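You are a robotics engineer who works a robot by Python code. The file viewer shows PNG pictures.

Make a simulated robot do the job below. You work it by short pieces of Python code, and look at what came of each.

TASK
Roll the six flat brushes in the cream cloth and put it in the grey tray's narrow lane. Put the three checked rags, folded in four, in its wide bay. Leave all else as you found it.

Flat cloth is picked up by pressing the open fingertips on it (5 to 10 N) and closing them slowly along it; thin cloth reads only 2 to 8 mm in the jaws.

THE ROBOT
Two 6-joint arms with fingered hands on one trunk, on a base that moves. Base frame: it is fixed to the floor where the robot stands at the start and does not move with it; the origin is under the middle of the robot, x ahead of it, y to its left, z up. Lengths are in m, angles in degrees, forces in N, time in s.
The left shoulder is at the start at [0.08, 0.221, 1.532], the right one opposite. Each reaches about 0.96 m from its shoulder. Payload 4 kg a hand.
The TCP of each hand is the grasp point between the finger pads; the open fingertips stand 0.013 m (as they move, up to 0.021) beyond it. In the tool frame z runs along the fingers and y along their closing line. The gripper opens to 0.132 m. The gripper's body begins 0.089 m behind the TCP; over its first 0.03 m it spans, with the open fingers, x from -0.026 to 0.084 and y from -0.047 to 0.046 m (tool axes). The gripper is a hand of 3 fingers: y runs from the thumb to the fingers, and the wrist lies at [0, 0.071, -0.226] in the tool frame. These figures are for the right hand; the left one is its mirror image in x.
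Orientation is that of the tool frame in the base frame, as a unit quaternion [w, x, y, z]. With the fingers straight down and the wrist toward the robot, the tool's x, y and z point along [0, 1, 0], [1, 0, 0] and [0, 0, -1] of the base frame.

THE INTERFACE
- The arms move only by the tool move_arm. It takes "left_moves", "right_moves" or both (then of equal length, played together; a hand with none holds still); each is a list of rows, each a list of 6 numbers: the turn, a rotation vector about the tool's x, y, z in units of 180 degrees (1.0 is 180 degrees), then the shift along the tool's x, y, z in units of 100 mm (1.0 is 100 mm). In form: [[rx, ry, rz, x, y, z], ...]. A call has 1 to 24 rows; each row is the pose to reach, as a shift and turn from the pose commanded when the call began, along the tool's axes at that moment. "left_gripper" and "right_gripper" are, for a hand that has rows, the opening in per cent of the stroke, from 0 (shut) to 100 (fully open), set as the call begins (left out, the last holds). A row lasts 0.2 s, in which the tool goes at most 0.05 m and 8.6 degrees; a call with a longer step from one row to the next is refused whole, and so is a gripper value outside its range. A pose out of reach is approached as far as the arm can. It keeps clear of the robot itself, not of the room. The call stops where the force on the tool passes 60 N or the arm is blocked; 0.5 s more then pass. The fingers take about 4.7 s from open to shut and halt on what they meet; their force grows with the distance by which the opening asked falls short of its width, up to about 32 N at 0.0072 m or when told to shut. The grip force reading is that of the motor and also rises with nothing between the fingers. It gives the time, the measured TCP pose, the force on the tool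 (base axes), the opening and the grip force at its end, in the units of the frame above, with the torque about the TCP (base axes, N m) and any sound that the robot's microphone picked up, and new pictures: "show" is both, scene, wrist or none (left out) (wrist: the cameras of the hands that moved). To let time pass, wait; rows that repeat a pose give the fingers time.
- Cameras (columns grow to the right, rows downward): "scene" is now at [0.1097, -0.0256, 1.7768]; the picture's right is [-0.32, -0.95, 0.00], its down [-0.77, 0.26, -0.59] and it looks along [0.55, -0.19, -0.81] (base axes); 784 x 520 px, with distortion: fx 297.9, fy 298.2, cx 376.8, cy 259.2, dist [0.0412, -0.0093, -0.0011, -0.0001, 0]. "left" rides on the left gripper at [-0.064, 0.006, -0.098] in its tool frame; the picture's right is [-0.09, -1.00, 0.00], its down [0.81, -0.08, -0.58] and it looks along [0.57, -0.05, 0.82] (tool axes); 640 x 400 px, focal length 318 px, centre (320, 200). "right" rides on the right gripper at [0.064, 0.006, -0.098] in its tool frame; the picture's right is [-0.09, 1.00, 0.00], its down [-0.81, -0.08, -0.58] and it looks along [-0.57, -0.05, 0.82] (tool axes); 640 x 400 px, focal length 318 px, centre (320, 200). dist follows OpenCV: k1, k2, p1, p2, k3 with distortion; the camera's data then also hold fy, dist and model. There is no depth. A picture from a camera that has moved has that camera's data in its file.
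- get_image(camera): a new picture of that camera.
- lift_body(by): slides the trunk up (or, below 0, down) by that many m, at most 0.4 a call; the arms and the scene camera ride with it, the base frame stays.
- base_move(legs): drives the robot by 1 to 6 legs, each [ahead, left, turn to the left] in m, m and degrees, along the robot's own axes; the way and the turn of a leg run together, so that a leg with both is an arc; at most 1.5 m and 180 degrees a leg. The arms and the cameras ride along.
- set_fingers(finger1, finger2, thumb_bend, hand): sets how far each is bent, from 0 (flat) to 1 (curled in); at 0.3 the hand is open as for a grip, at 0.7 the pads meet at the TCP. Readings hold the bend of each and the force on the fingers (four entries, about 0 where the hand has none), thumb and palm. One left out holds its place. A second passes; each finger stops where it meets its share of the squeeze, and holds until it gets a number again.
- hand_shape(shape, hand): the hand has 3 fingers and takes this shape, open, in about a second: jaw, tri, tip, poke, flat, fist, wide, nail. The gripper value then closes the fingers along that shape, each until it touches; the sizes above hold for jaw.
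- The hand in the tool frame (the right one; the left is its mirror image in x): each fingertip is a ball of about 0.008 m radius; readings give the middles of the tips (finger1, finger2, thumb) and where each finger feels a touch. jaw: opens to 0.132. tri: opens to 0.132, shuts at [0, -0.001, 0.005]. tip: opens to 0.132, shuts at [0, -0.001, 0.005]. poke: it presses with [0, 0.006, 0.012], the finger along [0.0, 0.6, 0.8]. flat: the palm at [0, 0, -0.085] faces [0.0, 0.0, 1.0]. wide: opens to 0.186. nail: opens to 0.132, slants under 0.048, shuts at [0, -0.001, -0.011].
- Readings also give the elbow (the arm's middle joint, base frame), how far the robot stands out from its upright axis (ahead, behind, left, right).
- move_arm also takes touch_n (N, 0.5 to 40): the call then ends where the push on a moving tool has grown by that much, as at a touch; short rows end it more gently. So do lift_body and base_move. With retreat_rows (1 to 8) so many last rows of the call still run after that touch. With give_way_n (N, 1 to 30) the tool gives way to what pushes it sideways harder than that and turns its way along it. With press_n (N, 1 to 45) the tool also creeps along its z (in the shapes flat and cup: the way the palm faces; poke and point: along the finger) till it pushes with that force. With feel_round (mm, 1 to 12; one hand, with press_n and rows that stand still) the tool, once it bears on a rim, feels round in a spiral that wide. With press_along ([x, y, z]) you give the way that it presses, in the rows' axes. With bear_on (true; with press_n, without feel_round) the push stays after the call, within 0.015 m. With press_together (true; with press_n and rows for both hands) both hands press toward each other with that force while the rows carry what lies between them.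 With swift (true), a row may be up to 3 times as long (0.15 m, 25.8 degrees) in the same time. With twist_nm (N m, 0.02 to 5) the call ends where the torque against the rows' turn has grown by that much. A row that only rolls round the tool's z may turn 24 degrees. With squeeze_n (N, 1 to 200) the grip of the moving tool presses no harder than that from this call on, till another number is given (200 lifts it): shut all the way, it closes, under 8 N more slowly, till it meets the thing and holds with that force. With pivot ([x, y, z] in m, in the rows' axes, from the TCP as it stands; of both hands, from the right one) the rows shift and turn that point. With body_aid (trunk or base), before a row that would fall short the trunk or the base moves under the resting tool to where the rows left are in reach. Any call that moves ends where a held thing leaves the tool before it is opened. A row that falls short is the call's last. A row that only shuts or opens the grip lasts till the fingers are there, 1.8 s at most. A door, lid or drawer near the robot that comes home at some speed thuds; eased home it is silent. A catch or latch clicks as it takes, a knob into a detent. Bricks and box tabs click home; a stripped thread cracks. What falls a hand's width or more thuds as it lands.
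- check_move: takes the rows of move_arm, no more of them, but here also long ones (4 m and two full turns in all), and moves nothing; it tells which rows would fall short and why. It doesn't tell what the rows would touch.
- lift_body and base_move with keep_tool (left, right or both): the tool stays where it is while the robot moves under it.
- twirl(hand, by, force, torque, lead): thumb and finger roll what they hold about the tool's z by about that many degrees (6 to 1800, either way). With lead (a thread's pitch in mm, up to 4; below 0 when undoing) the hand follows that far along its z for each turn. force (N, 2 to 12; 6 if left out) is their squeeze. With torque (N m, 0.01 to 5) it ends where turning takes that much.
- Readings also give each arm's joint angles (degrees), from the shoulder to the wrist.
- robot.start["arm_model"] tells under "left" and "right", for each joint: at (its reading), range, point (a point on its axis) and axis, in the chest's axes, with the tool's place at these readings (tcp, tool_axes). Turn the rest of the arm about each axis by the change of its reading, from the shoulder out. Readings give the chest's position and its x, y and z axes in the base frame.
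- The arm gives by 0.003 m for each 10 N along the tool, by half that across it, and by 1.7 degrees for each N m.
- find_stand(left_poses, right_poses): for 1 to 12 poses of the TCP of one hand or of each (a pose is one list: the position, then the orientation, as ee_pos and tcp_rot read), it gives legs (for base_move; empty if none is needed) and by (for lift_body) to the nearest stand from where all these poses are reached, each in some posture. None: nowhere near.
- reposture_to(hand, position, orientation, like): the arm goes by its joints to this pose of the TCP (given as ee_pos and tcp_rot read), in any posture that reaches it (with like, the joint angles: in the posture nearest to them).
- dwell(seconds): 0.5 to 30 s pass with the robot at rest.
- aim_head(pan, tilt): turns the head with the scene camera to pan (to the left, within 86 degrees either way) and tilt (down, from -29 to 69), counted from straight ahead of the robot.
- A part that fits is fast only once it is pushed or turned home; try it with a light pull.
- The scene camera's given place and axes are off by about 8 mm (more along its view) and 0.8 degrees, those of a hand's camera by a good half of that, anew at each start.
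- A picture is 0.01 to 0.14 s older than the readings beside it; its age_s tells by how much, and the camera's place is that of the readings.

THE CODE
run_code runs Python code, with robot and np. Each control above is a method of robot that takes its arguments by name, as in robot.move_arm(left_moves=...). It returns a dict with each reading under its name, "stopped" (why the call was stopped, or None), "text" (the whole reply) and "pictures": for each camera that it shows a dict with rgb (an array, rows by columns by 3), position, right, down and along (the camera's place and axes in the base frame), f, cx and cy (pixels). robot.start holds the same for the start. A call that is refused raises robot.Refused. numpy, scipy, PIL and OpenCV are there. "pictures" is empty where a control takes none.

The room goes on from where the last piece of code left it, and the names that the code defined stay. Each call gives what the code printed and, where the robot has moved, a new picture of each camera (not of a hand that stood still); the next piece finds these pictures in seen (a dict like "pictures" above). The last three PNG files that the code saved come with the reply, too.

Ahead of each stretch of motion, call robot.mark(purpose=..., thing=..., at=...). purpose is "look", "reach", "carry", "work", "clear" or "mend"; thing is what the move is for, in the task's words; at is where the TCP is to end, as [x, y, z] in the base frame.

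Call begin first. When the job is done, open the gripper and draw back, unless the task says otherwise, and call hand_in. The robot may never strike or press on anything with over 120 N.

Request:
begin()

```text
The code runs in /workdir/runs/start0.
clock: 0.0
left_ee_pos: [0.4424, 0.5935, 0.9417]
left_tcp_rot: [0.001, 0.707, 0.707, 0.001]
left_contact_force: [0.0, 0.0, 0.0]
left_wrist_torque: [0.0, 0.0, 0.0]
left_opening: 0.1318
left_finger_force: 0.0
left_shape: jaw
left_bend: [0.3, 0.3, 0.3]
left_finger forces: [0.1, 0.0, 0.0, 0.0, 0.0, 0.1]
left_fingertips: [[-0.0125, 0.0739, 0.0055], [0.0116, 0.0735, 0.0046], [0.0002, -0.0749, 0.0036]]
left_joint angles: [40.9, 32.0, 0.0, 53.5, -27.5, -114.9, -46.1]
left_elbow: [0.254, 0.372, 1.234]
right_ee_pos: [0.4426, -0.593, 0.9429]
right_tcp_rot: [0.0, 0.707, 0.707, 0.0]
right_contact_force: [0.0, 0.0, 0.0]
right_wrist_torque: [0.0, 0.0, 0.0]
right_opening: 0.1318
right_finger_force: 0.1
right_shape: jaw
right_bend: [0.3, 0.3, 0.3]
right_finger forces: [0.0, 0.0, 0.0, 0.0, 0.1, 0.1]
right_fingertips: [[0.0117, 0.0735, 0.0042], [-0.0114, 0.0737, 0.0047], [-0.0002, -0.0752, 0.0037]]
right_joint angles: [40.8, 32.0, 0.0, 53.7, -27.6, -115.2, -46.1]
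right_elbow: [0.255, -0.372, 1.234]
trunk travel left (down, up): [-0.784, 0.056]
robot x, y, heading: [-0.0012, 0.0003, -0.2]
stands out: [0.58, 0.29, 0.65, 0.65]
chest position: [0.004, 0.0, 1.5314]
chest axes: [[1.0, 0.0, -0.0026], [0.0, 1.0, 0.0], [0.0026, 0.0, 1.0]]
head pan, tilt: [-18.8, 54.0]
at 0 s; pictures: scene, right, left
```

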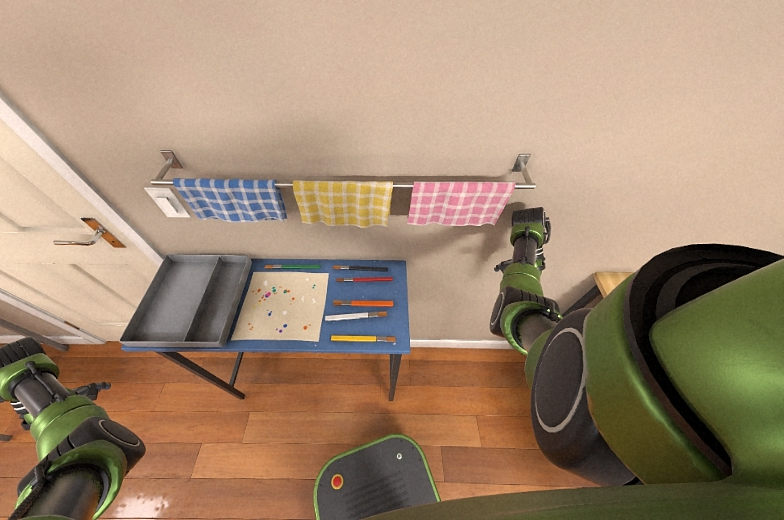

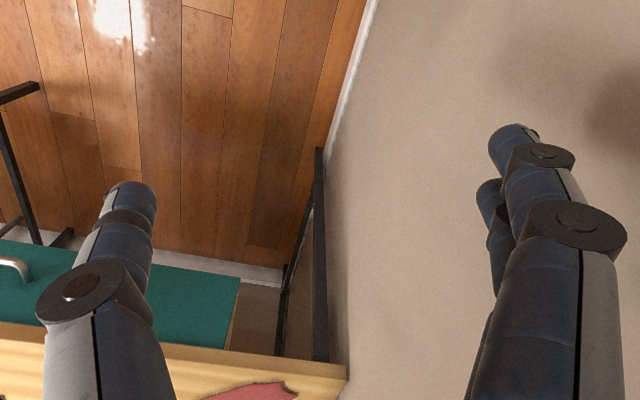

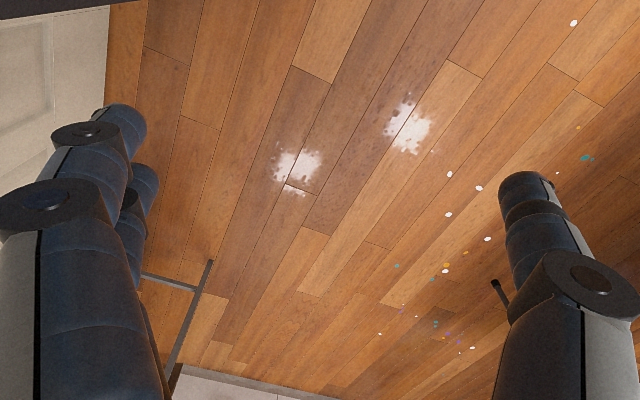

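```python
import cv2, os
from PIL import Image
s=robot.start
print(s.keys())
for k,v in s.items():
    if k not in('pictures','text'): print(k,v)
for k,p in s['pictures'].items():
    print(k,{a:b for a,b in p.items() if a!='rgb'})
im=s['pictures']['scene']['rgb']
Image.fromarray(im[230:380,100:430]).resize((1650,750),Image.BICUBIC).save('a.png')
Image.fromarray(im[130:260,130:560]).resize((1720,520),Image.BICUBIC).save('b.png')
print(os.listdir('.'))
print([m for m in dir(robot) if not m.startswith('_')])
```

```text
dict_keys(['stopped', 'text', 'clock', 'left_ee_pos', 'left_tcp_rot', 'left_contact_force', 'left_wrist_torque', 'left_opening', 'left_finger_force', 'left_shape', 'left_bend', 'left_finger forces', 'left_fingertips', 'left_joint angles', 'left_elbow', 'right_ee_pos', 'right_tcp_rot', 'right_contact_force', 'right_wrist_torque', 'right_opening', 'right_finger_force', 'right_shape', 'right_bend', 'right_finger forces', 'right_fingertips', 'right_joint angles', 'right_elbow', 'trunk travel left (down, up)', 'robot x, y, heading', 'stands out', 'chest position', 'chest axes', 'head pan, tilt', 'pictures', 'arm_model'])
stopped None
clock 0.0
left_ee_pos [0.4424, 0.5935, 0.9417]
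left_tcp_rot [0.001, 0.707, 0.707, 0.001]
left_contact_force [0.0, 0.0, 0.0]
left_wrist_torque [0.0, 0.0, 0.0]
left_opening 0.1318
left_finger_force 0.0
left_shape jaw
left_bend [0.3, 0.3, 0.3]
left_finger forces [0.1, 0.0, 0.0, 0.0, 0.0, 0.1]
left_fingertips [[-0.0125, 0.0739, 0.0055], [0.0116, 0.0735, 0.0046], [0.0002, -0.0749, 0.0036]]
left_joint angles [40.9, 32.0, 0.0, 53.5, -27.5, -114.9, -46.1]
left_elbow [0.254, 0.372, 1.234]
right_ee_pos [0.4426, -0.593, 0.9429]
right_tcp_rot [0.0, 0.707, 0.707, 0.0]
right_contact_force [0.0, 0.0, 0.0]
right_wrist_torque [0.0, 0.0, 0.0]
right_opening 0.1318
right_finger_force 0.1
right_shape jaw
right_bend [0.3, 0.3, 0.3]
right_finger forces [0.0, 0.0, 0.0, 0.0, 0.1, 0.1]
right_fingertips [[0.0117, 0.0735, 0.0042], [-0.0114, 0.0737, 0.0047], [-0.0002, -0.0752, 0.0037]]
right_joint angles [40.8, 32.0, 0.0, 53.7, -27.6, -115.2, -46.1]
right_elbow [0.255, -0.372, 1.234]
trunk travel left (down, up) [-0.784, 0.056]
robot x, y, heading [-0.0012, 0.0003, -0.2]
stands out [0.58, 0.29, 0.65, 0.65]
chest position [0.004, 0.0, 1.5314]
chest axes [[1.0, 0.0, -0.0026], [0.0, 1.0, 0.0], [0.0026, 0.0, 1.0]]
head pan, tilt [-18.8, 54.0]
arm_model {'left': {'at': [40.94, 31.97, 0.0, 53.53, -27.54, -114.89, -46.11], 'range': [[-107.0, 107.0], [-66.0, 124.0], [0.0, 0.0], [2.0, 147.0], [-164.0, 164.0], [-115.0, 115.0], [-172.0, 172.0]], 'point': [[0.0757, 0.2208, 0.1039], [0.076, 0.2208, 0.0003], [0.1212, 0.2599, -0.095], [0.2511, 0.372, -0.2972], [0.3314, 0.4415, -0.3435], [0.5066, 0.5935, -0.3613], [0.4619, 0.5935, -0.4152]], 'axis': [[-0.0026, 0.0, 1.0], [0.6552, -0.7555, 0.0017], [0.0, 0.0, 0.0], [0.6552, -0.7555, 0.0017], [-0.7533, -0.6532, 0.0765], [0.5547, -0.6936, -0.4595], [0.6375, -0.0006, 0.7705]], 'slides': [False, False, False, False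, False, False, False], 'tcp': [0.4374, 0.5936, -0.5874], 'tool_axes': [[0.0007, 1.0, 0.0002], [1.0, -0.0007, 0.0069], [0.0069, 0.0002, -1.0]]}, 'right': {'at': [40.84, 31.96, 0.0, 53.73, -27.64, -115.2, -46.13], 'range': [[-107.0, 107.0], [-66.0, 124.0], [0.0, 0.0], [2.0, 147.0], [-164.0, 164.0], [-115.0, 115.0], [-172.0, 172.0]], 'point': [[0.0757, -0.2208, 0.104], [0.076, -0.2208, 0.0003], [0.1213, -0.2598, -0.095], [0.2513, -0.3717, -0.2973], [0.3318, -0.4412, -0.3431], [0.5073, -0.5929, -0.3601], [0.4626, -0.5929, -0.414]], 'axis': [[0.0026, 0.0, -1.0], [-0.654, -0.7565, -0.0017], [0.0, 0.0, 0.0], [-0.654, -0.7565, -0.0017], [0.7546, -0.6521, -0.0732], [-0.5541, -0.693, 0.4612], [-0.6393, -0.0006, -0.769]], 'slides': [False, False, False, False, False, False, False], 'tcp': [0.4376, -0.593, -0.5861], 'tool_axes': [[-0.0003, 1.0, -0.0005], [1.0, 0.0003, 0.0046], [0.0046, -0.0005, -1.0]]}}
scene {'position': array([ 0.1097, -0.0256,  1.7768]), 'right': array([-3.231e-01, -9.464e-01,  8.000e-04]), 'down': array([-0.7669,  0.2613, -0.5862]), 'along': array([ 0.5545, -0.19  , -0.8102]), 'f': 297.9, 'cx': 376.8, 'cy': 259.2, 'fy': 298.2, 'dist': array([ 0.0412, -0.0093, -0.0011, -0.0001,  0.    ]), 'model': 'radial', 'age_s': 0.033}
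right {'position': array([ 0.4485, -0.5305,  1.0411]), 'right': array([ 9.958e-01, -9.160e-02, -2.000e-04]), 'down': array([-0.0748, -0.8149,  0.5748]), 'along': array([-0.0528, -0.5724, -0.8183]), 'f': 318.3, 'cx': 320.0, 'cy': 200.0, 'age_s': 0.049}
left {'position': array([0.4477, 0.5296, 1.0395]), 'right': array([-0.9957, -0.0929, -0.0021]), 'down': array([-0.0771,  0.8139,  0.5759]), 'along': array([-0.0518,  0.5736, -0.8175]), 'f': 318.3, 'cx': 320.0, 'cy': 200.0, 'age_s': 0.022}
['now.json', '.link', '.new', 'a.png', '.mark', '.shown', 'printed.txt', 'pics', 'b.png']
['Refused', 'start']
at 0 s; pictures: a.png, b.png
```

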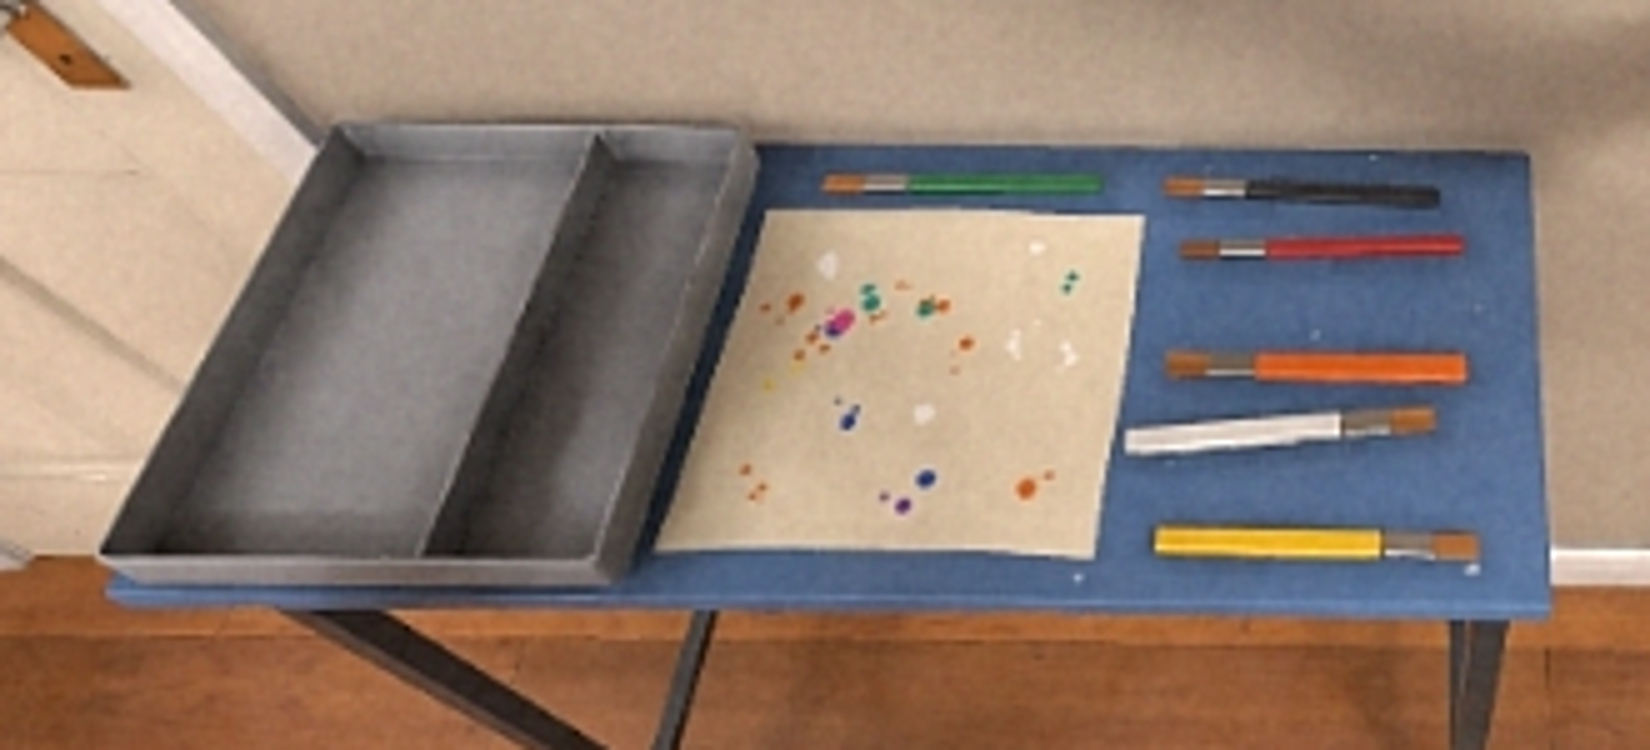

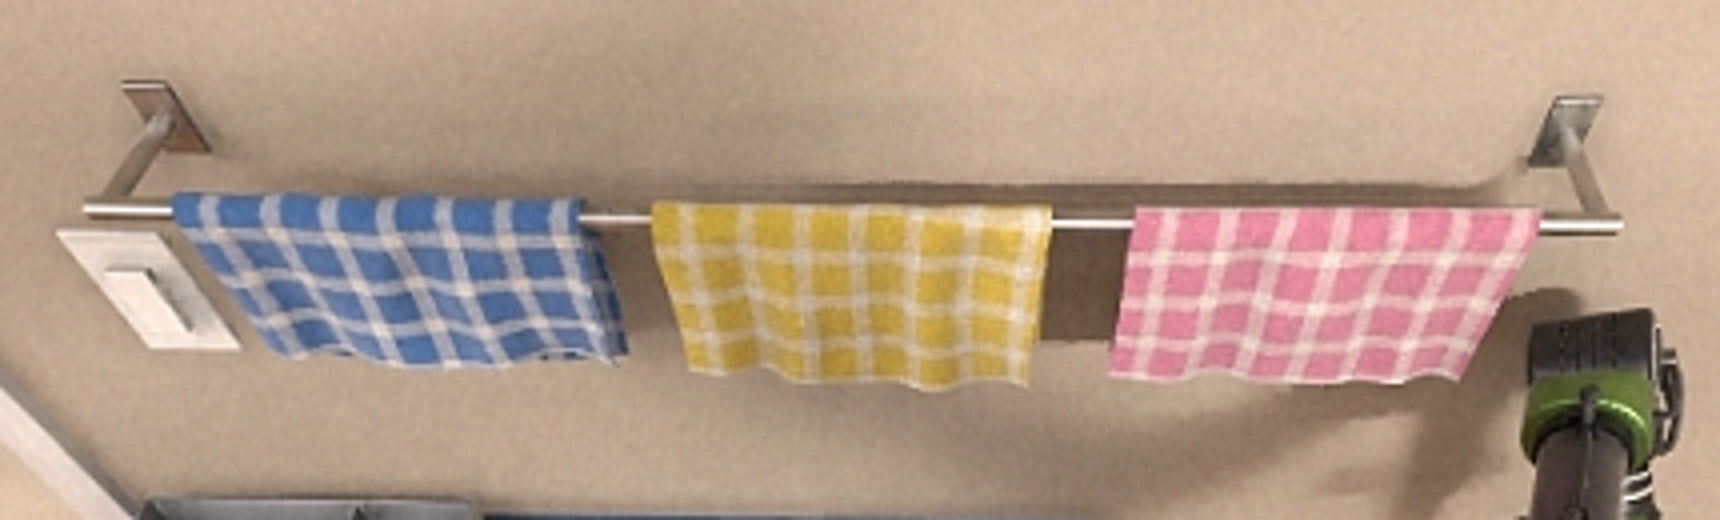

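```python
from scipy.spatial.transform import Rotation as Rot
np.set_printoptions(precision=4,suppress=True,linewidth=150)
def camR(p):
    R=np.array([p['right'],p['down'],p['along']],float).T
    u,_,vt=np.linalg.svd(R); return u@vt
def camK(p):
    return np.array([[p['f'],0,p['cx']],[0,p.get('fy',p['f']),p['cy']],[0,0,1.]]), np.array(p.get('dist',np.zeros(5)),float)
def ray(p,u,v):
    K,d=camK(p)
    x=cv2.undistortPoints(np.array([[[u,v]]],float),K,d)[0,0]
    r=camR(p)@np.array([x[0],x[1],1]); return np.array(p['position'],float), r/np.linalg.norm(r)
def onz(p,u,v,z):
    o,r=ray(p,u,v); return o+r*(z-o[2])/r[2]
def onplane(p,u,v,n,d):
    o,r=ray(p,u,v); n=np.array(n); return o+r*(d-n@o)/(n@r)
def proj(p,P):
    K,d=camK(p); P=np.atleast_2d(P).astype(float)
    X=(P-np.array(p['position']))@camR(p)
    return cv2.projectPoints(X,np.zeros(3),np.zeros(3),K,d)[0][:,0]
def crop(p,x0,y0,x1,y1,sc,name,grid=0):
    im=p['rgb'] if isinstance(p,dict) else p
    a=cv2.resize(im[y0:y1,x0:x1],None,fx=sc,fy=sc,interpolation=cv2.INTER_CUBIC).copy()
    if grid:
        for x in range((x0//grid+1)*grid,x1,grid):
            X=int((x-x0+.5)*sc); cv2.line(a,(X,0),(X,10),(255,0,0),1); cv2.putText(a,str(x),(X-12,22),0,.4,(255,0,0),1)
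        for y in range((y0//grid+1)*grid,y1,grid):
            Y=int((y-y0+.5)*sc); cv2.line(a,(0,Y),(10,Y),(255,0,0),1); cv2.putText(a,str(y),(12,Y+4),0,.4,(255,0,0),1)
    Image.fromarray(a).save(name)
S0=s['pictures']['scene']
print('baseboard bottom',onz(S0,420,346.5,0),onz(S0,500,348,0))
print('legs',onz(S0,392,400,0),onz(S0,243,398,0))
for z in (0.6,0.65,0.7,0.75,0.8):
    print(z,[onz(S0,u,v,z)[:2] for u,v in [(406,260.5),(410,350.5),(121.5,347.5),(252,259)]])
crop(S0,0,280,520,470,3,'a.png',20)
print(os.listdir('pics'))
```

```text
baseboard bottom [ 0.6241 -0.4793  0.    ] [ 0.4633 -0.9306  0.    ]
legs [ 0.4022 -0.2146  0.    ] [0.6779 0.5488 0.    ]
0.6 [array([ 0.862 , -0.4334]), array([ 0.4483, -0.2819]), array([0.8327, 0.7857]), array([1.1108, 0.2701])]
0.65 [array([ 0.83 , -0.416]), array([ 0.4339, -0.271 ]), array([0.802 , 0.7513]), array([1.0683, 0.2575])]
0.7 [array([ 0.7981, -0.3987]), array([ 0.4195, -0.2601]), array([0.7712, 0.7168]), array([1.0258, 0.245 ])]
0.75 [array([ 0.7661, -0.3814]), array([ 0.4052, -0.2492]), array([0.7405, 0.6823]), array([0.9832, 0.2324])]
0.8 [array([ 0.7341, -0.3641]), array([ 0.3908, -0.2383]), array([0.7098, 0.6478]), array([0.9407, 0.2198])]
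['001_scene.png', '001_right.png', '000_scene.png', '000_left.json', '001_right.json', '000_left.png', '000_scene.json', '000_right.png', '001_left.png', '001_left.json', '001_scene.json', '000_right.json']
at 0 s; pictures: a.png
```

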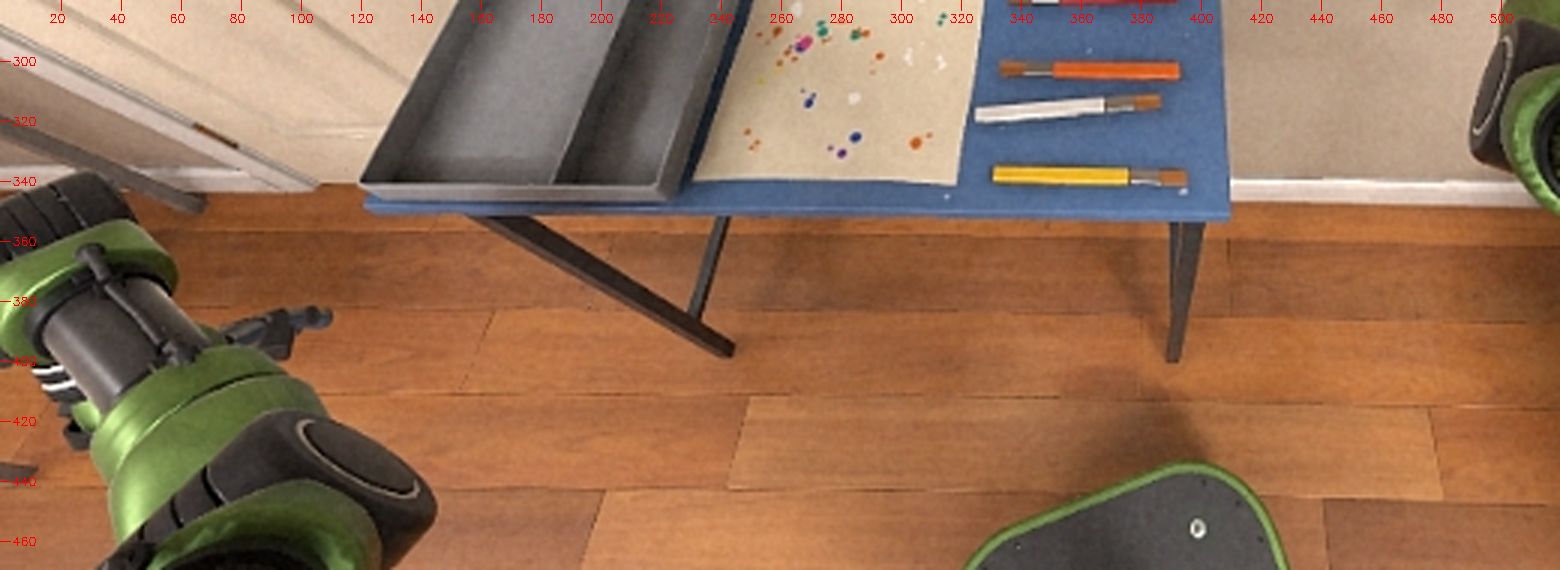

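```python
a=onz(S0,410,351,.89); b=onz(S0,121.5,347.5,.89)
print(np.degrees(np.arctan2(*(b-a)[:2])))
ang=np.radians(-19.7)
U=np.array([np.cos(ang),np.sin(ang),0]);V=np.array([-np.sin(ang),np.cos(ang),0]);Z=np.array([0,0,1.])
W=np.array([U,V,Z]).T
def tw(p): return np.array(p)@W
def tb(p): return W@np.array(p,float)
print('wall',tw(onz(S0,420,346.5,0)),tw(onz(S0,500,348,0)),tw(onz(S0,115,341,0)))
print('legs',tw(onz(S0,391,400,0)),tw(onz(S0,243,398,0)))
for z in (.85,.88,.9):
  print(z,'table',[tw(onz(S0,u,v,z))[:2] for u,v in [(406,260.5),(410,350.5),(121.5,347.5),(252,259)]])
  print('cloth',[tw(onz(S0,u,v,z))[:2] for u,v in [(253,272),(329,273),(318.8,341.5),(231,339.5)]])
print('tray rim',[tw(onz(S0,u,v,.94))[:2] for u,v in [(166.5,254.5),(219.5,256),(248,255.5),(220,341),(184,341),(120,340.5)]])
print('brackets',tw(onplane(S0,171,159,U,.76)),tw(onplane(S0,522,162,U,.76)))
for d in (.66,.68,.7):
  print(d,[tw(onplane(S0,u,v,U,d)) for u,v in [(151,182),(535,186),(174,182),(276,183),(293,183),(393,183),(414,183),(515,183),(408,224),(495,225)]])
print(tw(s['left_ee_pos']),tw(s['right_ee_pos']))
```

```text
19.90088533920238
wall [ 0.7491 -0.2408  0.    ] [ 0.7499 -0.72    0.    ] [ 0.7659  1.5923 -0.    ]
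legs [ 0.4509 -0.061   0.    ] [0.4532 0.7452 0.    ]
0.85 table [array([ 0.778 , -0.0897]), array([ 0.431 , -0.0872]), array([0.4326, 0.8064]), array([0.7757, 0.4979])]
cloth [array([0.7167, 0.4789]), array([0.7165, 0.1985]), array([0.4557, 0.2022]), array([0.4598, 0.4813])]
0.88 table [array([ 0.7564, -0.0864]), array([ 0.4207, -0.084 ]), array([0.4222, 0.7807]), array([0.7542, 0.4822])]
cloth [array([0.6971, 0.4639]), array([0.6969, 0.1925]), array([0.4446, 0.1961]), array([0.4485, 0.4661])]
0.9 table [array([ 0.742 , -0.0842]), array([ 0.4138, -0.0818]), array([0.4153, 0.7636]), array([0.7399, 0.4717])]
cloth [array([0.6841, 0.4538]), array([0.6838, 0.1885]), array([0.4372, 0.192 ]), array([0.441, 0.456])]
tray rim [array([0.7254, 0.745 ]), array([0.7221, 0.5647]), array([0.726 , 0.4684]), array([0.4214, 0.4654]), array([0.4208, 0.5663]), array([0.4214, 0.7438])]
brackets [0.76   0.5428 1.301 ] [ 0.76   -0.3432  1.3049]
0.66 [array([0.66  , 0.5418, 1.3109]), array([ 0.66  , -0.3431,  1.3133]), array([0.66  , 0.4891, 1.3124]), array([0.66  , 0.2547, 1.3155]), array([0.66  , 0.2152, 1.3163]), array([ 0.66  , -0.0168,  1.3201]), array([ 0.66  , -0.0652,  1.3206]), array([ 0.66  , -0.2948,  1.3219]), array([ 0.66  , -0.0634,  1.1823]), array([ 0.66  , -0.2953,  1.1813])]
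0.68 [array([0.68  , 0.5611, 1.2939]), array([ 0.68  , -0.3561,  1.2964]), array([0.68  , 0.5064, 1.2955]), array([0.68  , 0.2635, 1.2986]), array([0.68  , 0.2226, 1.2995]), array([ 0.68  , -0.0179,  1.3035]), array([ 0.68  , -0.0681,  1.304 ]), array([ 0.68  , -0.306 ,  1.3053]), array([ 0.68  , -0.0662,  1.1606]), array([ 0.68  , -0.3065,  1.1596])]
0.7 [array([0.7   , 0.5804, 1.2769]), array([ 0.7   , -0.3691,  1.2795]), array([0.7   , 0.5238, 1.2785]), array([0.7   , 0.2723, 1.2818]), array([0.7   , 0.23  , 1.2827]), array([ 0.7   , -0.019 ,  1.2868]), array([ 0.7   , -0.0709,  1.2873]), array([ 0.7   , -0.3172,  1.2887]), array([ 0.7   , -0.069 ,  1.1389]), array([ 0.7   , -0.3177,  1.1379])]
[0.2164 0.7079 0.9417] [ 0.6166 -0.4091  0.9429]
at 0 s; pictures: none, as the robot has not moved
```

```python
from scipy.optimize import least_squares
AM=s['arm_model']
IDX=[0,1,3,4,5,6]
def fk(hand,q,full=False):
    m=AM[hand]; R=np.eye(3); t=np.zeros(3); pts=[]
    for i in range(7):
        p=np.array(m['point'][i]); pts.append(R@p+t)
        if i==2: continue
        a=np.array(m['axis'][i]); a=a/np.linalg.norm(a)
        Ri=Rot.from_rotvec(a*np.radians(q[i]-m['at'][i])).as_matrix()
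        t=t+R@(p-Ri@p); R=R@Ri
    T=np.array(m['tool_axes']).T
    P=R@np.array(m['tcp'])+t
    return (P,R@T,pts) if full else (P,R@T)
def ik(hand,P,R,q0):
    m=AM[hand]; lo=np.array([m['range'][i][0] for i in IDX]); hi=np.array([m['range'][i][1] for i in IDX])
    def f(x):
        q=np.zeros(7); q[IDX]=x; p,r=fk(hand,q)
        return np.r_[(p-P),0.3*Rot.from_matrix(r@R.T).as_rotvec()]
    x0=np.clip(np.array(q0,float)[IDX],lo+.01,hi-.01)
    r=least_squares(f,x0,bounds=(lo,hi),x_scale=50,max_nfev=60)
    q=np.zeros(7); q[IDX]=r.x
    return q,np.linalg.norm(r.fun)
def Rx(a): return Rot.from_euler('x',a,degrees=True).as_matrix()
def Ry(a): return Rot.from_euler('y',a,degrees=True).as_matrix()
def Rz(a): return Rot.from_euler('z',a,degrees=True).as_matrix()
RA=np.array([[0,1,0],[1,0,0],[0,0,-1.]]).T
RB=Rz(180)@RA
# orientation in wall axes: yaw from B, pitch>0 = fingers lean toward wall, roll>0 = fingers lean to the left
def ori(yaw=0,pitch=0,roll=0): return Rx(roll)@Ry(-pitch)@Rz(yaw)@RB
print(ori(0,20))
for hand,sg in(('right',-1),('left',1)):
  for d in (1,-1):
    q=np.array(AM[hand]['at']); print(hand,d)
    for k in range(0,7):
        f=k/6
        P=np.array([.44+.1*f,sg*(.59-.35*f),-.587+.08*f]); R=Rz(d*180*f)@RA
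        q,e=ik(hand,P,R,q); print(q.round(0),round(e,4))
```

```text
[[-0.     -0.9397  0.342 ]
 [-1.      0.      0.    ]
 [-0.     -0.342  -0.9397]]
right 1
[  40.   32.    0.   53.  -27. -115.  -46.] 0.0012
[  32.   22.    0.   72.  -37. -111.  -70.] 0.0
[  24.   14.    0.   85.  -41. -101.  -91.] 0.0
[  17.    8.    0.   96.  -38.  -90. -111.] 0.0
[  11.    4.    0.  103.  -30.  -80. -133.] 0.0
[   6.    2.    0.  107.  -16.  -73. -157.] 0.0
[  -2.    3.    0.  108.   -7.  -71. -172.] 0.0403
right -1
[  40.   32.    0.   53.  -27. -115.  -46.] 0.0012
[  38.   45.    0.   26.   -6. -115.   -9.] 0.0448
[  35.   40.    0.   36.   17. -115.   27.] 0.0667
[  32.   17.    0.   82.   37. -115.   71.] 0.0179
[  27.   10.    0.   96.   41. -100.  103.] 0.0
[ 16.   4.   0. 105.  28. -80. 136.] 0.0
[  5.   3.   0. 108.   6. -71. 172.] 0.0197
left 1
[  40.   32.    0.   53.  -27. -115.  -46.] 0.0013
[  38.   45.    0.   26.   -6. -115.   -9.] 0.0448
[  35.   40.    0.   36.   17. -115.   27.] 0.0667
[  32.   17.    0.   82.   37. -115.   71.] 0.018
[  27.   10.    0.   96.   41. -100.  103.] 0.0
[ 16.   4.   0. 105.  28. -80. 136.] 0.0
[  5.   3.   0. 108.   6. -71. 172.] 0.0197
left -1
[  40.   32.    0.   53.  -27. -115.  -46.] 0.0013
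[  32.   22.    0.   72.  -37. -111.  -70.] 0.0
[  24.   14.    0.   85.  -41. -101.  -92.] 0.0
[  17.    8.    0.   96.  -38.  -90. -111.] 0.0
[  11.    4.    0.  103.  -30.  -80. -133.] 0.0
[   6.    2.    0.  107.  -16.  -73. -157.] 0.0
[  -2.    3.    0.  108.   -7.  -71. -172.] 0.0403
at 0 s; pictures: none, as the robot has not moved
```

```python
def tryik(hand,P,R,stand,q0=None):
    Pc=np.array(P)-np.array(stand)
    q0=q0 if q0 is not None else [0,10,0,100,5,-70,150]
    q,e=ik(hand,Pc,R,q0); _,_,pts=fk(hand,q,True)
    return q.round(0),round(e,3),'elb',(pts[3]+stand).round(2),'wr',(pts[5]+stand).round(2)
for stand in ([0.0,.22,1.53],[0.0,.22,1.40]):
  print(stand)
  for hand,P,o in [('right',(.46,.05,.9),(0,0,0)),('right',(.71,.07,.9),(0,15,0)),('right',(.71,.33,.9),(0,15,0)),('right',(.5,.32,.9),(0,0,0)),
     ('right',(.5,.26,.91),(0,45,0)),('right',(.6,.26,.91),(0,-30,0)),('left',(.5,.38,.91),(0,45,0)),('left',(.6,.38,.91),(0,-30,0)),('left',(.57,.515,.92),(-90,0,0)),('right',(.57,.515,.92),(90,0,0)),('right',(.57,.515,.92),(-90,0,0)),
     ('right',(.675,.12,1.3),(0,0,0)),('right',(.675,.12,1.3),(0,30,0)),('right',(.5,.12,.9),(0,50,0))]:
    print(hand,P,o,*tryik(hand,P,ori(*o),stand))
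```

```text
[0.0, 0.22, 1.53]
right (0.46, 0.05, 0.9) (0, 0, 0) [ -0. -11.   0. 101.   9. -50. 172.] 0.047 elb [ 0.04 -0.    1.15] wr [0.39 0.   1.12]
right (0.71, 0.07, 0.9) (0, 15, 0) [ -4.  23.   0.  54.  10. -22. 172.] 0.039 elb [0.26 0.01 1.2 ] wr [0.59 0.03 1.09]
right (0.71, 0.33, 0.9) (0, 15, 0) [-33.  48.   0.  12. 109.  27.  90.] 0.021 elb [0.33 0.17 1.31] wr [0.57 0.32 1.11]
right (0.5, 0.32, 0.9) (0, 0, 0) [-23.  11.   0.  69.  22. -35. 172.] 0.172 elb [0.18 0.04 1.17] wr [0.48 0.17 1.07]
right (0.5, 0.26, 0.91) (0, 45, 0) [-51.  -3.   0.  76.  83.  51. 107.] 0.0 elb [0.09 0.01 1.15] wr [0.29 0.26 1.02]
right (0.6, 0.26, 0.91) (0, -30, 0) [-17.  55.   0.   2.  21. -43. 172.] 0.113 elb [0.39 0.09 1.35] wr [0.65 0.17 1.13]
left (0.5, 0.38, 0.91) (0, 45, 0) [-16. -20.   0.  91.  51.  21. 132.] 0.0 elb [-0.01  0.47  1.16] wr [0.29 0.38 1.02]
left (0.6, 0.38, 0.91) (0, -30, 0) [ -2.  55.   0.   2.   9. -49. 172.] 0.05 elb [0.4  0.43 1.35] wr [0.67 0.42 1.13]
left (0.57, 0.515, 0.92) (-90, 0, 0) [ 16.  22.   0.  66.  39. -99.  76.] 0.0 elb [0.24 0.49 1.2 ] wr [0.57 0.59 1.15]
right (0.57, 0.515, 0.92) (90, 0, 0) [-42.  53.   0.  12.  44. -41. 104.] 0.041 elb [0.32 0.22 1.34] wr [0.53 0.42 1.16]
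right (0.57, 0.515, 0.92) (-90, 0, 0) [-50.  56.   0.  12. 156.  88. 145.] 0.11 elb [0.29 0.25 1.35] wr [0.49 0.49 1.19]
right (0.675, 0.12, 1.3) (0, 0, 0) [ -11.   44.    0.   97.   -6. -101.  172.] 0.089 elb [0.36 0.06 1.29] wr [0.6  0.11 1.53]
right (0.675, 0.12, 1.3) (0, 30, 0) [-10.  26.   0. 117.  -1. -72. 172.] 0.082 elb [0.27 0.03 1.21] wr [0.5  0.07 1.46]
right (0.5, 0.12, 0.9) (0, 50, 0) [-31. -15.   0.  82.  57.  37. 130.] 0.0 elb [ 0.02 -0.03  1.16] wr [0.28 0.12 0.99]
[0.0, 0.22, 1.4]
right (0.46, 0.05, 0.9) (0, 0, 0) [  1.  -9.   0. 121.   8. -71. 172.] 0.058 elb [ 0.05 -0.    1.02] wr [ 0.38 -0.    1.12]
right (0.71, 0.07, 0.9) (0, 15, 0) [ -3.  20.   0.  81.   8. -46. 172.] 0.052 elb [0.24 0.01 1.06] wr [0.58 0.02 1.09]
right (0.71, 0.33, 0.9) (0, 15, 0) [-23.  60.   0.   2.  21.  -6. 172.] 0.13 elb [0.39 0.13 1.25] wr [0.66 0.24 1.05]
right (0.5, 0.32, 0.9) (0, 0, 0) [-22.   8.   0.  97.  14. -60. 172.] 0.197 elb [0.16 0.03 1.03] wr [0.48 0.16 1.09]
right (0.5, 0.26, 0.91) (0, 45, 0) [-22. -17.   0. 106.  13.  -1. 172.] 0.142 elb [ 0.01 -0.03  1.03] wr [0.33 0.1  0.99]
right (0.6, 0.26, 0.91) (0, -30, 0) [-16.  65.   0.   2.  18. -58. 172.] 0.133 elb [0.42 0.1  1.28] wr [0.7  0.18 1.11]
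left (0.5, 0.38, 0.91) (0, 45, 0) [ -5. -26.   0. 117.   9.  -6. 172.] 0.036 elb [-0.05  0.45  1.05] wr [0.29 0.42 1.01]
left (0.6, 0.38, 0.91) (0, -30, 0) [ -3.  33.   0.  68.   4. -91. 172.] 0.07 elb [0.31 0.43 1.11] wr [0.66 0.41 1.14]
left (0.57, 0.515, 0.92) (-90, 0, 0) [  16.   22.    0.   87.   43. -115.   90.] 0.0 elb [0.25 0.49 1.07] wr [0.57 0.59 1.15]
right (0.57, 0.515, 0.92) (90, 0, 0) [-42.  54.   0.  30.  33. -60. 122.] 0.0 elb [0.32 0.22 1.21] wr [0.57 0.44 1.15]
right (0.57, 0.515, 0.92) (-90, 0, 0) [-50.  65.   0.  12. 155. 101. 140.] 0.069 elb [0.31 0.27 1.28] wr [0.52 0.52 1.17]
right (0.675, 0.12, 1.3) (0, 0, 0) [ -14.   59.    0.   94.  -13. -113.  172.] 0.078 elb [0.41 0.08 1.24] wr [0.59 0.13 1.53]
right (0.675, 0.12, 1.3) (0, 30, 0) [-15.  44.   0. 117. -12. -92. 172.] 0.072 elb [0.35 0.07 1.16] wr [0.49 0.11 1.47]
right (0.5, 0.12, 0.9) (0, 50, 0) [-31. -22.   0. 110.  88.  31.  93.] 0.0 elb [-0.01 -0.05  1.04] wr [0.28 0.12 0.99]
at 0 s; pictures: none, as the robot has not moved
```

```python
qn=[-10,10,0,100,5,-70,-150]
for stand in ([0.03,.2,1.45],[0.03,.13,1.42],[0.03,.32,1.45]):
  print(stand)
  for hand,P,o in [('right',(.46,.05,.9),(0,0,0)),('right',(.71,.07,.9),(0,15,0)),('right',(.71,.33,.9),(0,15,0)),('right',(.5,.32,.9),(0,0,0)),
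     ('right',(.5,.26,.91),(0,45,0)),('right',(.6,.26,.91),(0,-30,0)),('left',(.5,.38,.91),(0,45,0)),('left',(.6,.38,.91),(0,-30,0)),('left',(.57,.515,.92),(90,0,0)),('right',(.57,.515,.92),(-90,0,0)),
     ('right',(.675,stand[1]-.1,1.3),(0,0,0)),('right',(.675,stand[1]-.1,1.3),(0,30,0)),('right',(.5,stand[1]-.1,.9),(0,50,0))]:
    print(hand,np.round(P,2),o,*tryik(hand,P,ori(*o),stand,qn))
```

```text
[0.03, 0.2, 1.45]
right [0.46 0.05 0.9 ] (0, 0, 0) [ -14.  -13.    0.  118.  -10.  -66. -165.] 0.0 elb [ 0.06 -0.03  1.08] wr [0.39 0.05 1.13]
right [0.71 0.07 0.9 ] (0, 15, 0) [ -11.   16.    0.   80.  -13.  -42. -164.] 0.0 elb [0.25 0.01 1.1 ] wr [0.58 0.07 1.1 ]
right [0.71 0.33 0.9 ] (0, 15, 0) [ -36.   37.    0.   47.  -44.  -44. -122.] 0.0 elb [0.31 0.13 1.17] wr [0.58 0.33 1.1 ]
right [0.5  0.32 0.9 ] (0, 0, 0) [ -47.   14.    0.   87.  -29.  -74. -132.] 0.0 elb [0.19 0.07 1.1 ] wr [0.43 0.32 1.13]
right [0.5  0.26 0.91] (0, 45, 0) [-57.  -6.   0.  94. -86. -57. -90.] 0.0 elb [ 0.1  -0.02  1.07] wr [0.29 0.26 1.02]
right [0.6  0.26 0.91] (0, -30, 0) [ -27.   40.    0.   47.   -5.  -79. -152.] 0.0 elb [0.35 0.1  1.19] wr [0.65 0.26 1.14]
left [0.5  0.38 0.91] (0, 45, 0) [ -13.  -29.    0.  111. -101.  -13.  -78.] 0.0 elb [-0.04  0.45  1.1 ] wr [0.29 0.38 1.02]
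left [0.6  0.38 0.91] (0, -30, 0) [  -5.   27.    0.   71.   -2.  -88. -172.] 0.018 elb [0.31 0.4  1.13] wr [0.65 0.37 1.14]
left [0.57 0.52 0.92] (90, 0, 0) [   3.   13.    0.   91.  -41. -100. -102.] 0.0 elb [0.23 0.43 1.09] wr [0.57 0.44 1.15]
right [0.57 0.52 0.92] (-90, 0, 0) [-53.  62.   0.  12. -23. -97. -35.] 0.08 elb [0.32 0.26 1.31] wr [0.51 0.51 1.18]
right [0.68 0.1  1.3 ] (0, 0, 0) [ -14.   51.    0.  100.   -9. -112. -172.] 0.005 elb [0.41 0.05 1.24] wr [0.6  0.1  1.53]
right [0.68 0.1  1.3 ] (0, 30, 0) [ -17.   34.    0.  122.  -16.  -87. -172.] 0.006 elb [0.34 0.05 1.16] wr [0.5  0.1  1.46]
right [0.5 0.1 0.9] (0, 50, 0) [ -35.  -24.    0.  103. -105.  -36.  -72.] 0.0 elb [ 0.01 -0.09  1.09] wr [0.28 0.1  0.99]
[0.03, 0.13, 1.42]
right [0.46 0.05 0.9 ] (0, 0, 0) [ -26.   -9.    0.  119.  -17.  -74. -154.] 0.0 elb [ 0.09 -0.1   1.04] wr [0.39 0.05 1.13]
right [0.71 0.07 0.9 ] (0, 15, 0) [ -19.   19.    0.   80.  -21.  -48. -155.] 0.0 elb [ 0.26 -0.04  1.08] wr [0.58 0.07 1.1 ]
right [0.71 0.33 0.9 ] (0, 15, 0) [ -41.   49.    0.   30.  -51.  -44. -112.] 0.0 elb [0.34 0.11 1.2 ] wr [0.58 0.33 1.1 ]
right [0.5  0.32 0.9 ] (0, 0, 0) [ -52.   23.    0.   80.  -31.  -77. -128.] 0.0 elb [0.22 0.05 1.09] wr [0.43 0.32 1.13]
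right [0.5  0.26 0.91] (0, 45, 0) [-62.   2.   0.  89. -83. -63. -95.] 0.0 elb [ 0.13 -0.04  1.05] wr [0.29 0.26 1.02]
right [0.6  0.26 0.91] (0, -30, 0) [ -33.   50.    0.   35.   -5.  -77. -146.] 0.0 elb [0.37 0.08 1.21] wr [0.65 0.26 1.14]
left [0.5  0.38 0.91] (0, 45, 0) [   2.  -30.    0.  117.   -9.   -1. -172.] 0.018 elb [-0.05  0.34  1.08] wr [0.29 0.36 1.02]
left [0.6  0.38 0.91] (0, -30, 0) [   0.   27.    0.   75.   -3.  -92. -172.] 0.055 elb [0.31 0.35 1.1 ] wr [0.65 0.35 1.14]
left [0.57 0.52 0.92] (90, 0, 0) [  11.   16.    0.   93.  -39.  -98. -111.] 0.0 elb [0.24 0.38 1.07] wr [0.57 0.44 1.15]
right [0.57 0.52 0.92] (-90, 0, 0) [-55.  65.   0.  12. -22. -97. -33.] 0.114 elb [0.31 0.2  1.3 ] wr [0.49 0.47 1.18]
right [0.68 0.03 1.3 ] (0, 0, 0) [ -13.   55.    0.   99.   -9. -114. -172.] 0.008 elb [ 0.43 -0.01  1.24] wr [0.61 0.03 1.53]
right [0.68 0.03 1.3 ] (0, 30, 0) [ -17.   38.    0.  122.  -17.  -91. -172.] 0.012 elb [ 0.36 -0.01  1.15] wr [0.5  0.03 1.46]
right [0.5  0.03 0.9 ] (0, 50, 0) [-35. -25.   0. 109. -98. -35. -80.] 0.0 elb [ 0.01 -0.16  1.06] wr [0.28 0.03 0.99]
[0.03, 0.32, 1.45]
right [0.46 0.05 0.9 ] (0, 0, 0) [  -1.  -16.    0.  119.   -9.  -62. -172.] 0.052 elb [0.04 0.1  1.08] wr [0.38 0.1  1.12]
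right [0.71 0.07 0.9 ] (0, 15, 0) [  -0.   15.    0.   81.   -8.  -41. -172.] 0.032 elb [0.24 0.1  1.1 ] wr [0.58 0.1  1.1 ]
right [0.71 0.33 0.9 ] (0, 15, 0) [ -26.   24.    0.   69.  -31.  -45. -142.] 0.0 elb [0.27 0.18 1.12] wr [0.58 0.33 1.1 ]
right [0.5  0.32 0.9 ] (0, 0, 0) [ -34.    2.    0.  103.  -22.  -71. -145.] 0.0 elb [0.15 0.13 1.08] wr [0.43 0.32 1.13]
right [0.5  0.26 0.91] (0, 45, 0) [-41. -20.   0. 105. -88. -41. -89.] 0.0 elb [0.04 0.04 1.09] wr [0.29 0.26 1.02]
right [0.6  0.26 0.91] (0, -30, 0) [ -16.   31.    0.   64.   -3.  -86. -164.] 0.0 elb [0.32 0.16 1.15] wr [0.65 0.26 1.14]
left [0.5  0.38 0.91] (0, 45, 0) [-41. -20.   0. 105. -88. -41. -89.] 0.0 elb [0.04 0.6  1.09] wr [0.29 0.38 1.02]
left [0.6  0.38 0.91] (0, -30, 0) [ -16.   31.    0.   64.   -3.  -86. -164.] 0.0 elb [0.32 0.48 1.15] wr [0.65 0.38 1.14]
left [0.57 0.52 0.92] (90, 0, 0) [ -12.   15.    0.   89.  -42. -108.  -90.] 0.0 elb [0.24 0.51 1.1 ] wr [0.57 0.44 1.15]
right [0.57 0.52 0.92] (-90, 0, 0) [ -46.   60.    0.   12.  -27. -100.  -42.] 0.014 elb [0.34 0.35 1.29] wr [0.56 0.57 1.15]
right [0.68 0.22 1.3 ] (0, 0, 0) [ -14.   51.    0.  100.   -9. -112. -172.] 0.005 elb [0.41 0.17 1.24] wr [0.6  0.22 1.53]
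right [0.68 0.22 1.3 ] (0, 30, 0) [ -17.   34.    0.  122.  -16.  -87. -172.] 0.006 elb [0.34 0.17 1.16] wr [0.5  0.22 1.46]
right [0.5  0.22 0.9 ] (0, 50, 0) [ -35.  -24.    0.  103. -105.  -36.  -72.] 0.0 elb [0.01 0.03 1.09] wr [0.28 0.22 0.99]
at 0 s; pictures: none, as the robot has not moved
```

```python
from scipy.spatial.transform import Slerp
last=dict(s)
def upd(r):
    for k,v in r.items():
        if k!='pictures': last[k]=v
    return r
def pose(h):
    q=last[h+'_tcp_rot']; R=Rot.from_quat([q[1],q[2],q[3],q[0]]).as_matrix()
    return tw(last[h+'_ee_pos']), W.T@R
def ypr(R):
    e=Rot.from_matrix(R@RB.T).as_euler('XYZ',degrees=True); return np.array([e[2],-e[1],e[0]]).round(1)
def st(hs=('left','right')):
    print('t',last['clock'],'stopped',last['stopped'])
    for h in hs:
        P,R=pose(h); print(h,P,'ypr',ypr(R),'F',tw(last[h+'_contact_force']).round(1),'open',last[h+'_opening'],'grip',last[h+'_finger_force'],last[h+'_finger forces'],'q',last[h+'_joint angles'])
def interp(keys,step=.04,astep=7.5,start=None):
    # keys: {hand:[(P,R),...]} equal lengths
    out={h:[] for h in keys}; prev={h:(start[h] if start and h in start else pose(h)) for h in keys}
    for i in range(len(next(iter(keys.values())))):
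        n=1
        for h in keys:
            P,R=keys[h][i]; P0,R0=prev[h]
            n=max(n,int(np.ceil(np.linalg.norm(np.array(P)-P0)/step-1e-6)),int(np.ceil(np.degrees(Rot.from_matrix(R@R0.T).magnitude())/astep-1e-6)))
        for h in keys:
            P,R=keys[h][i]; P=np.array(P,float); P0,R0=prev[h]; rv=Rot.from_matrix(R@R0.T).as_rotvec()
            for k in range(1,n+1): out[h].append((P0+(P-P0)*k/n,Rot.from_rotvec(rv*k/n).as_matrix()@R0))
            prev[h]=(P,R)
    return out
def rows(ps,base):
    P0,R0=base
    return [list(map(float,np.r_[Rot.from_matrix(R0.T@R).as_rotvec()/np.pi,R0.T@(P-P0)*10])) for P,R in ps]
def chest():
    C=np.array(last['chest axes']).T
    return tw(last['chest position']), W.T@C
def sim(paths,every=1,show=True,ch=None,q0=None):
    c,C=ch or chest(); res={}
    for h,ps in paths.items():
        q=np.array(q0[h] if q0 else last[h+'_joint angles'],float); worst=0; mj=0
        for i,(P,R) in enumerate(ps):
            qq,e=ik(h,C.T@(P-c),C.T@R,q); mj=max(mj,np.abs(qq-q).max()); q=qq; worst=max(worst,e)
            if show and (i%every==0 or i==len(ps)-1):
                pts=fk(h,q,True)[2]; print(h,i,P.round(3),q.round(0),round(e,3),'elb',(C@pts[3]+c).round(2),'wr',(C@pts[5]+c).round(2))
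        print(h,'rows',len(ps),'worst',round(worst,4),'maxjump',round(mj)); res[h]=q
    return res
def play(paths,lg=None,rg=None,**kw):
    n=len(next(iter(paths.values()))); nc=int(np.ceil(n/24)); per=int(np.ceil(n/nc)); r=None
    for c in range(nc):
        a={}
        for h,ps in paths.items(): a[h+'_moves']=rows(ps[c*per:(c+1)*per],pose(h))
        if c==0:
            if lg is not None: a['left_gripper']=lg
            if rg is not None: a['right_gripper']=rg
        r=upd(robot.move_arm(**a,**kw))
        if r['stopped']: print('STOPPED',r['stopped']); break
    return r
def go(left=None,right=None,step=.04,astep=7.5,**kw):
    keys={}
    if left: keys['left']=left
    if right: keys['right']=right
    return play(interp(keys,step,astep),**kw)
def mark(p,t,at): robot.mark(purpose=p,thing=t,at=[float(x) for x in tb(at)])
keys={'right':[(tw([.36,-.32,1.10]),W.T@Rz(125)@RA)],'left':[(tw([.30,.44,1.10]),W.T@Rz(-110)@RA)]}
pa=interp(keys); sim(pa,4)
print(robot.check_move(left_moves=rows(pa['left'],pose('left')),right_moves=rows(pa['right'],pose('right')))['text'])
```

```text
right 0 [ 0.607 -0.396  0.952] [  39.   28.    0.   61.  -31. -115.  -54.] 0.005 elb [ 0.35 -0.25  1.22] wr [ 0.67 -0.36  1.17]
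right 4 [ 0.567 -0.342  0.989] [  32.   14.    0.   89.  -41. -113.  -82.] 0.0 elb [ 0.27 -0.21  1.18] wr [ 0.61 -0.28  1.21]
right 8 [ 0.527 -0.288  1.026] [  25.    2.    0.  110.  -42. -106. -106.] 0.0 elb [ 0.2  -0.19  1.16] wr [ 0.53 -0.22  1.25]
right 12 [ 0.487 -0.234  1.063] [  18.   -7.    0.  127.  -37.  -99. -126.] 0.0 elb [ 0.14 -0.18  1.15] wr [ 0.46 -0.17  1.29]
right 16 [ 0.447 -0.18   1.1  ] [  10.  -15.    0.  140.  -27.  -94. -144.] 0.0 elb [ 0.09 -0.19  1.16] wr [ 0.39 -0.14  1.33]
right rows 17 worst 0.0055 maxjump 8
left 0 [0.212 0.697 0.951] [  40.   29.    0.   60.  -31. -115.  -53.] 0.002 elb [0.11 0.42 1.22] wr [0.28 0.71 1.18]
left 4 [0.192 0.651 0.988] [  37.   15.    0.   87.  -41. -112.  -82.] 0.0 elb [0.07 0.35 1.18] wr [0.26 0.64 1.21]
left 8 [0.173 0.606 1.026] [  36.    4.    0.  107.  -41. -104. -107.] 0.0 elb [0.04 0.29 1.16] wr [0.23 0.56 1.25]
left 12 [0.153 0.561 1.063] [  35.   -5.    0.  125.  -34.  -96. -130.] 0.0 elb [0.   0.24 1.15] wr [0.18 0.5  1.29]
left 16 [0.134 0.515 1.1  ] [  38.  -14.    0.  139.  -20.  -90. -154.] 0.0 elb [-0.03  0.19  1.16] wr [0.13 0.44 1.33]
left rows 17 worst 0.0023 maxjump 8
right hand would fall short: row 1, 2, 3 (row 1: joint 5 at its end (1 is at the shoulder); short by 0.012 m and 4.0 degrees; another posture of the arm reaches the last pose; with body_aid the robot looks for a place from which the rows are in reach)
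left fingertips at the last pose, as now bent (base frame): [[0.262, 0.375, 1.096], [0.285, 0.366, 1.096], [0.324, 0.51, 1.097]]
right fingertips at the last pose, as now bent (base frame): [[0.306, -0.266, 1.096], [0.326, -0.252, 1.096], [0.402, -0.381, 1.097]]
at 0 s; pictures: scene
```

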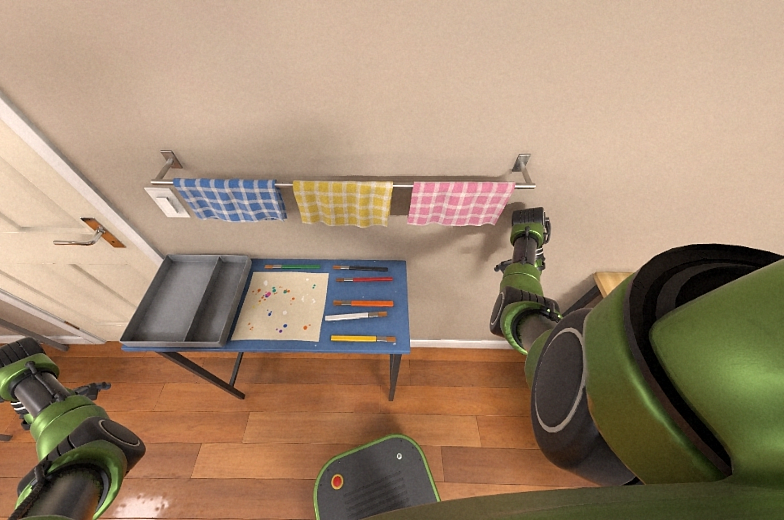

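```python
keys={'right':[(np.array([.51,-.39,.97]),W.T@Rz(30)@RA),(tw([.36,-.34,1.08]),W.T@Rz(125)@RA)],
      'left':[(tw([.36,.56,.97]),W.T@Rz(-30)@RA),(tw([.30,.44,1.08]),W.T@Rz(-110)@RA)]}
pa=interp(keys); sim(pa,3)
print(robot.check_move(left_moves=rows(pa['left'],pose('left')),right_moves=rows(pa['right'],pose('right')))['text'])
mark('reach','flat brushes',keys['right'][-1][0])
r=play(pa,rg=45,lg=45); st()
```

```text
right 0 [ 0.595 -0.405  0.948] [  41.   27.    0.   62.  -31. -115.  -54.] 0.004 elb [ 0.34 -0.25  1.21] wr [ 0.66 -0.38  1.17]
right 3 [ 0.531 -0.394  0.965] [  40.   13.    0.   86.  -39. -113.  -76.] 0.0 elb [ 0.26 -0.22  1.17] wr [ 0.58 -0.34  1.19]
right 6 [ 0.501 -0.361  0.987] [  37.    3.    0.  102.  -42. -107.  -93.] 0.0 elb [ 0.21 -0.2   1.16] wr [ 0.53 -0.3   1.21]
right 9 [ 0.488 -0.316  1.012] [  30.   -3.    0.  114.  -41. -101. -108.] 0.0 elb [ 0.16 -0.18  1.15] wr [ 0.49 -0.25  1.24]
right 12 [ 0.475 -0.272  1.038] [  24.   -9.    0.  124.  -37.  -95. -123.] 0.0 elb [ 0.13 -0.18  1.16] wr [ 0.45 -0.21  1.26]
right 15 [ 0.462 -0.228  1.063] [  18.  -14.    0.  132.  -30.  -91. -137.] 0.0 elb [ 0.1  -0.18  1.16] wr [ 0.42 -0.17  1.29]
right 17 [ 0.454 -0.199  1.08 ] [  14.  -16.    0.  137.  -25.  -89. -146.] 0.0 elb [ 0.09 -0.19  1.16] wr [ 0.4  -0.16  1.31]
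right rows 18 worst 0.0044 maxjump 9
left 0 [0.203 0.696 0.947] [  41.   28.    0.   61.  -31. -115.  -54.] 0.001 elb [0.1  0.42 1.22] wr [0.27 0.71 1.17]
left 3 [0.163 0.66  0.964] [  41.   15.    0.   83.  -39. -112.  -76.] 0.0 elb [0.07 0.35 1.18] wr [0.23 0.66 1.19]
left 6 [0.148 0.628 0.987] [  40.    7.    0.   98.  -41. -106.  -94.] 0.0 elb [0.04 0.31 1.16] wr [0.21 0.6  1.21]
left 9 [0.144 0.597 1.012] [  38.   -0.    0.  110.  -40. -100. -110.] 0.0 elb [0.02 0.27 1.16] wr [0.2  0.55 1.24]
left 12 [0.14  0.567 1.038] [  37.   -6.    0.  121.  -35.  -93. -126.] 0.0 elb [-0.    0.23  1.15] wr [0.18 0.51 1.26]
left 15 [0.137 0.536 1.063] [  37.  -12.    0.  131.  -27.  -88. -142.] 0.0 elb [-0.02  0.2   1.16] wr [0.15 0.47 1.29]
left 17 [0.134 0.515 1.08 ] [  38.  -15.    0.  137.  -20.  -86. -153.] 0.0 elb [-0.03  0.18  1.16] wr [0.13 0.44 1.31]
left rows 18 worst 0.0009 maxjump 8
right hand would fall short: row 1, 2 (row 1: joint 5 at its end (1 is at the shoulder); short by 0.013 m and 3.0 degrees; another posture of the arm reaches the last pose; with body_aid the robot looks for a place from which the rows are in reach)
left fingertips at the last pose, as now bent (base frame): [[0.262, 0.375, 1.076], [0.285, 0.366, 1.076], [0.324, 0.51, 1.077]]
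right fingertips at the last pose, as now bent (base frame): [[0.306, -0.286, 1.076], [0.326, -0.272, 1.076], [0.402, -0.401, 1.077]]
t 1.8 stopped None
left [0.2032 0.6962 0.9465] ypr [-166.2   -0.    -0. ] F [-0.6 -0.8 -0.8] open 0.0509 grip 0.1 [0.0, 0.1, 0.0, 0.0, 0.1, 0.0] q [41.0, 27.3, 0.0, 61.9, -31.2, -115.3, -53.9]
right [ 0.6065 -0.4093  0.9439] ypr [-157.3   -0.2   -0.1] F [ 0.  -0.3 -0.5] open 0.0566 grip 0.0 [0.0, 0.0, 0.0, 0.1, 0.0, 0.0] q [40.9, 29.4, 0.0, 58.1, -29.6, -115.4, -50.1]
at 2 s; pictures: scene, right, left
```

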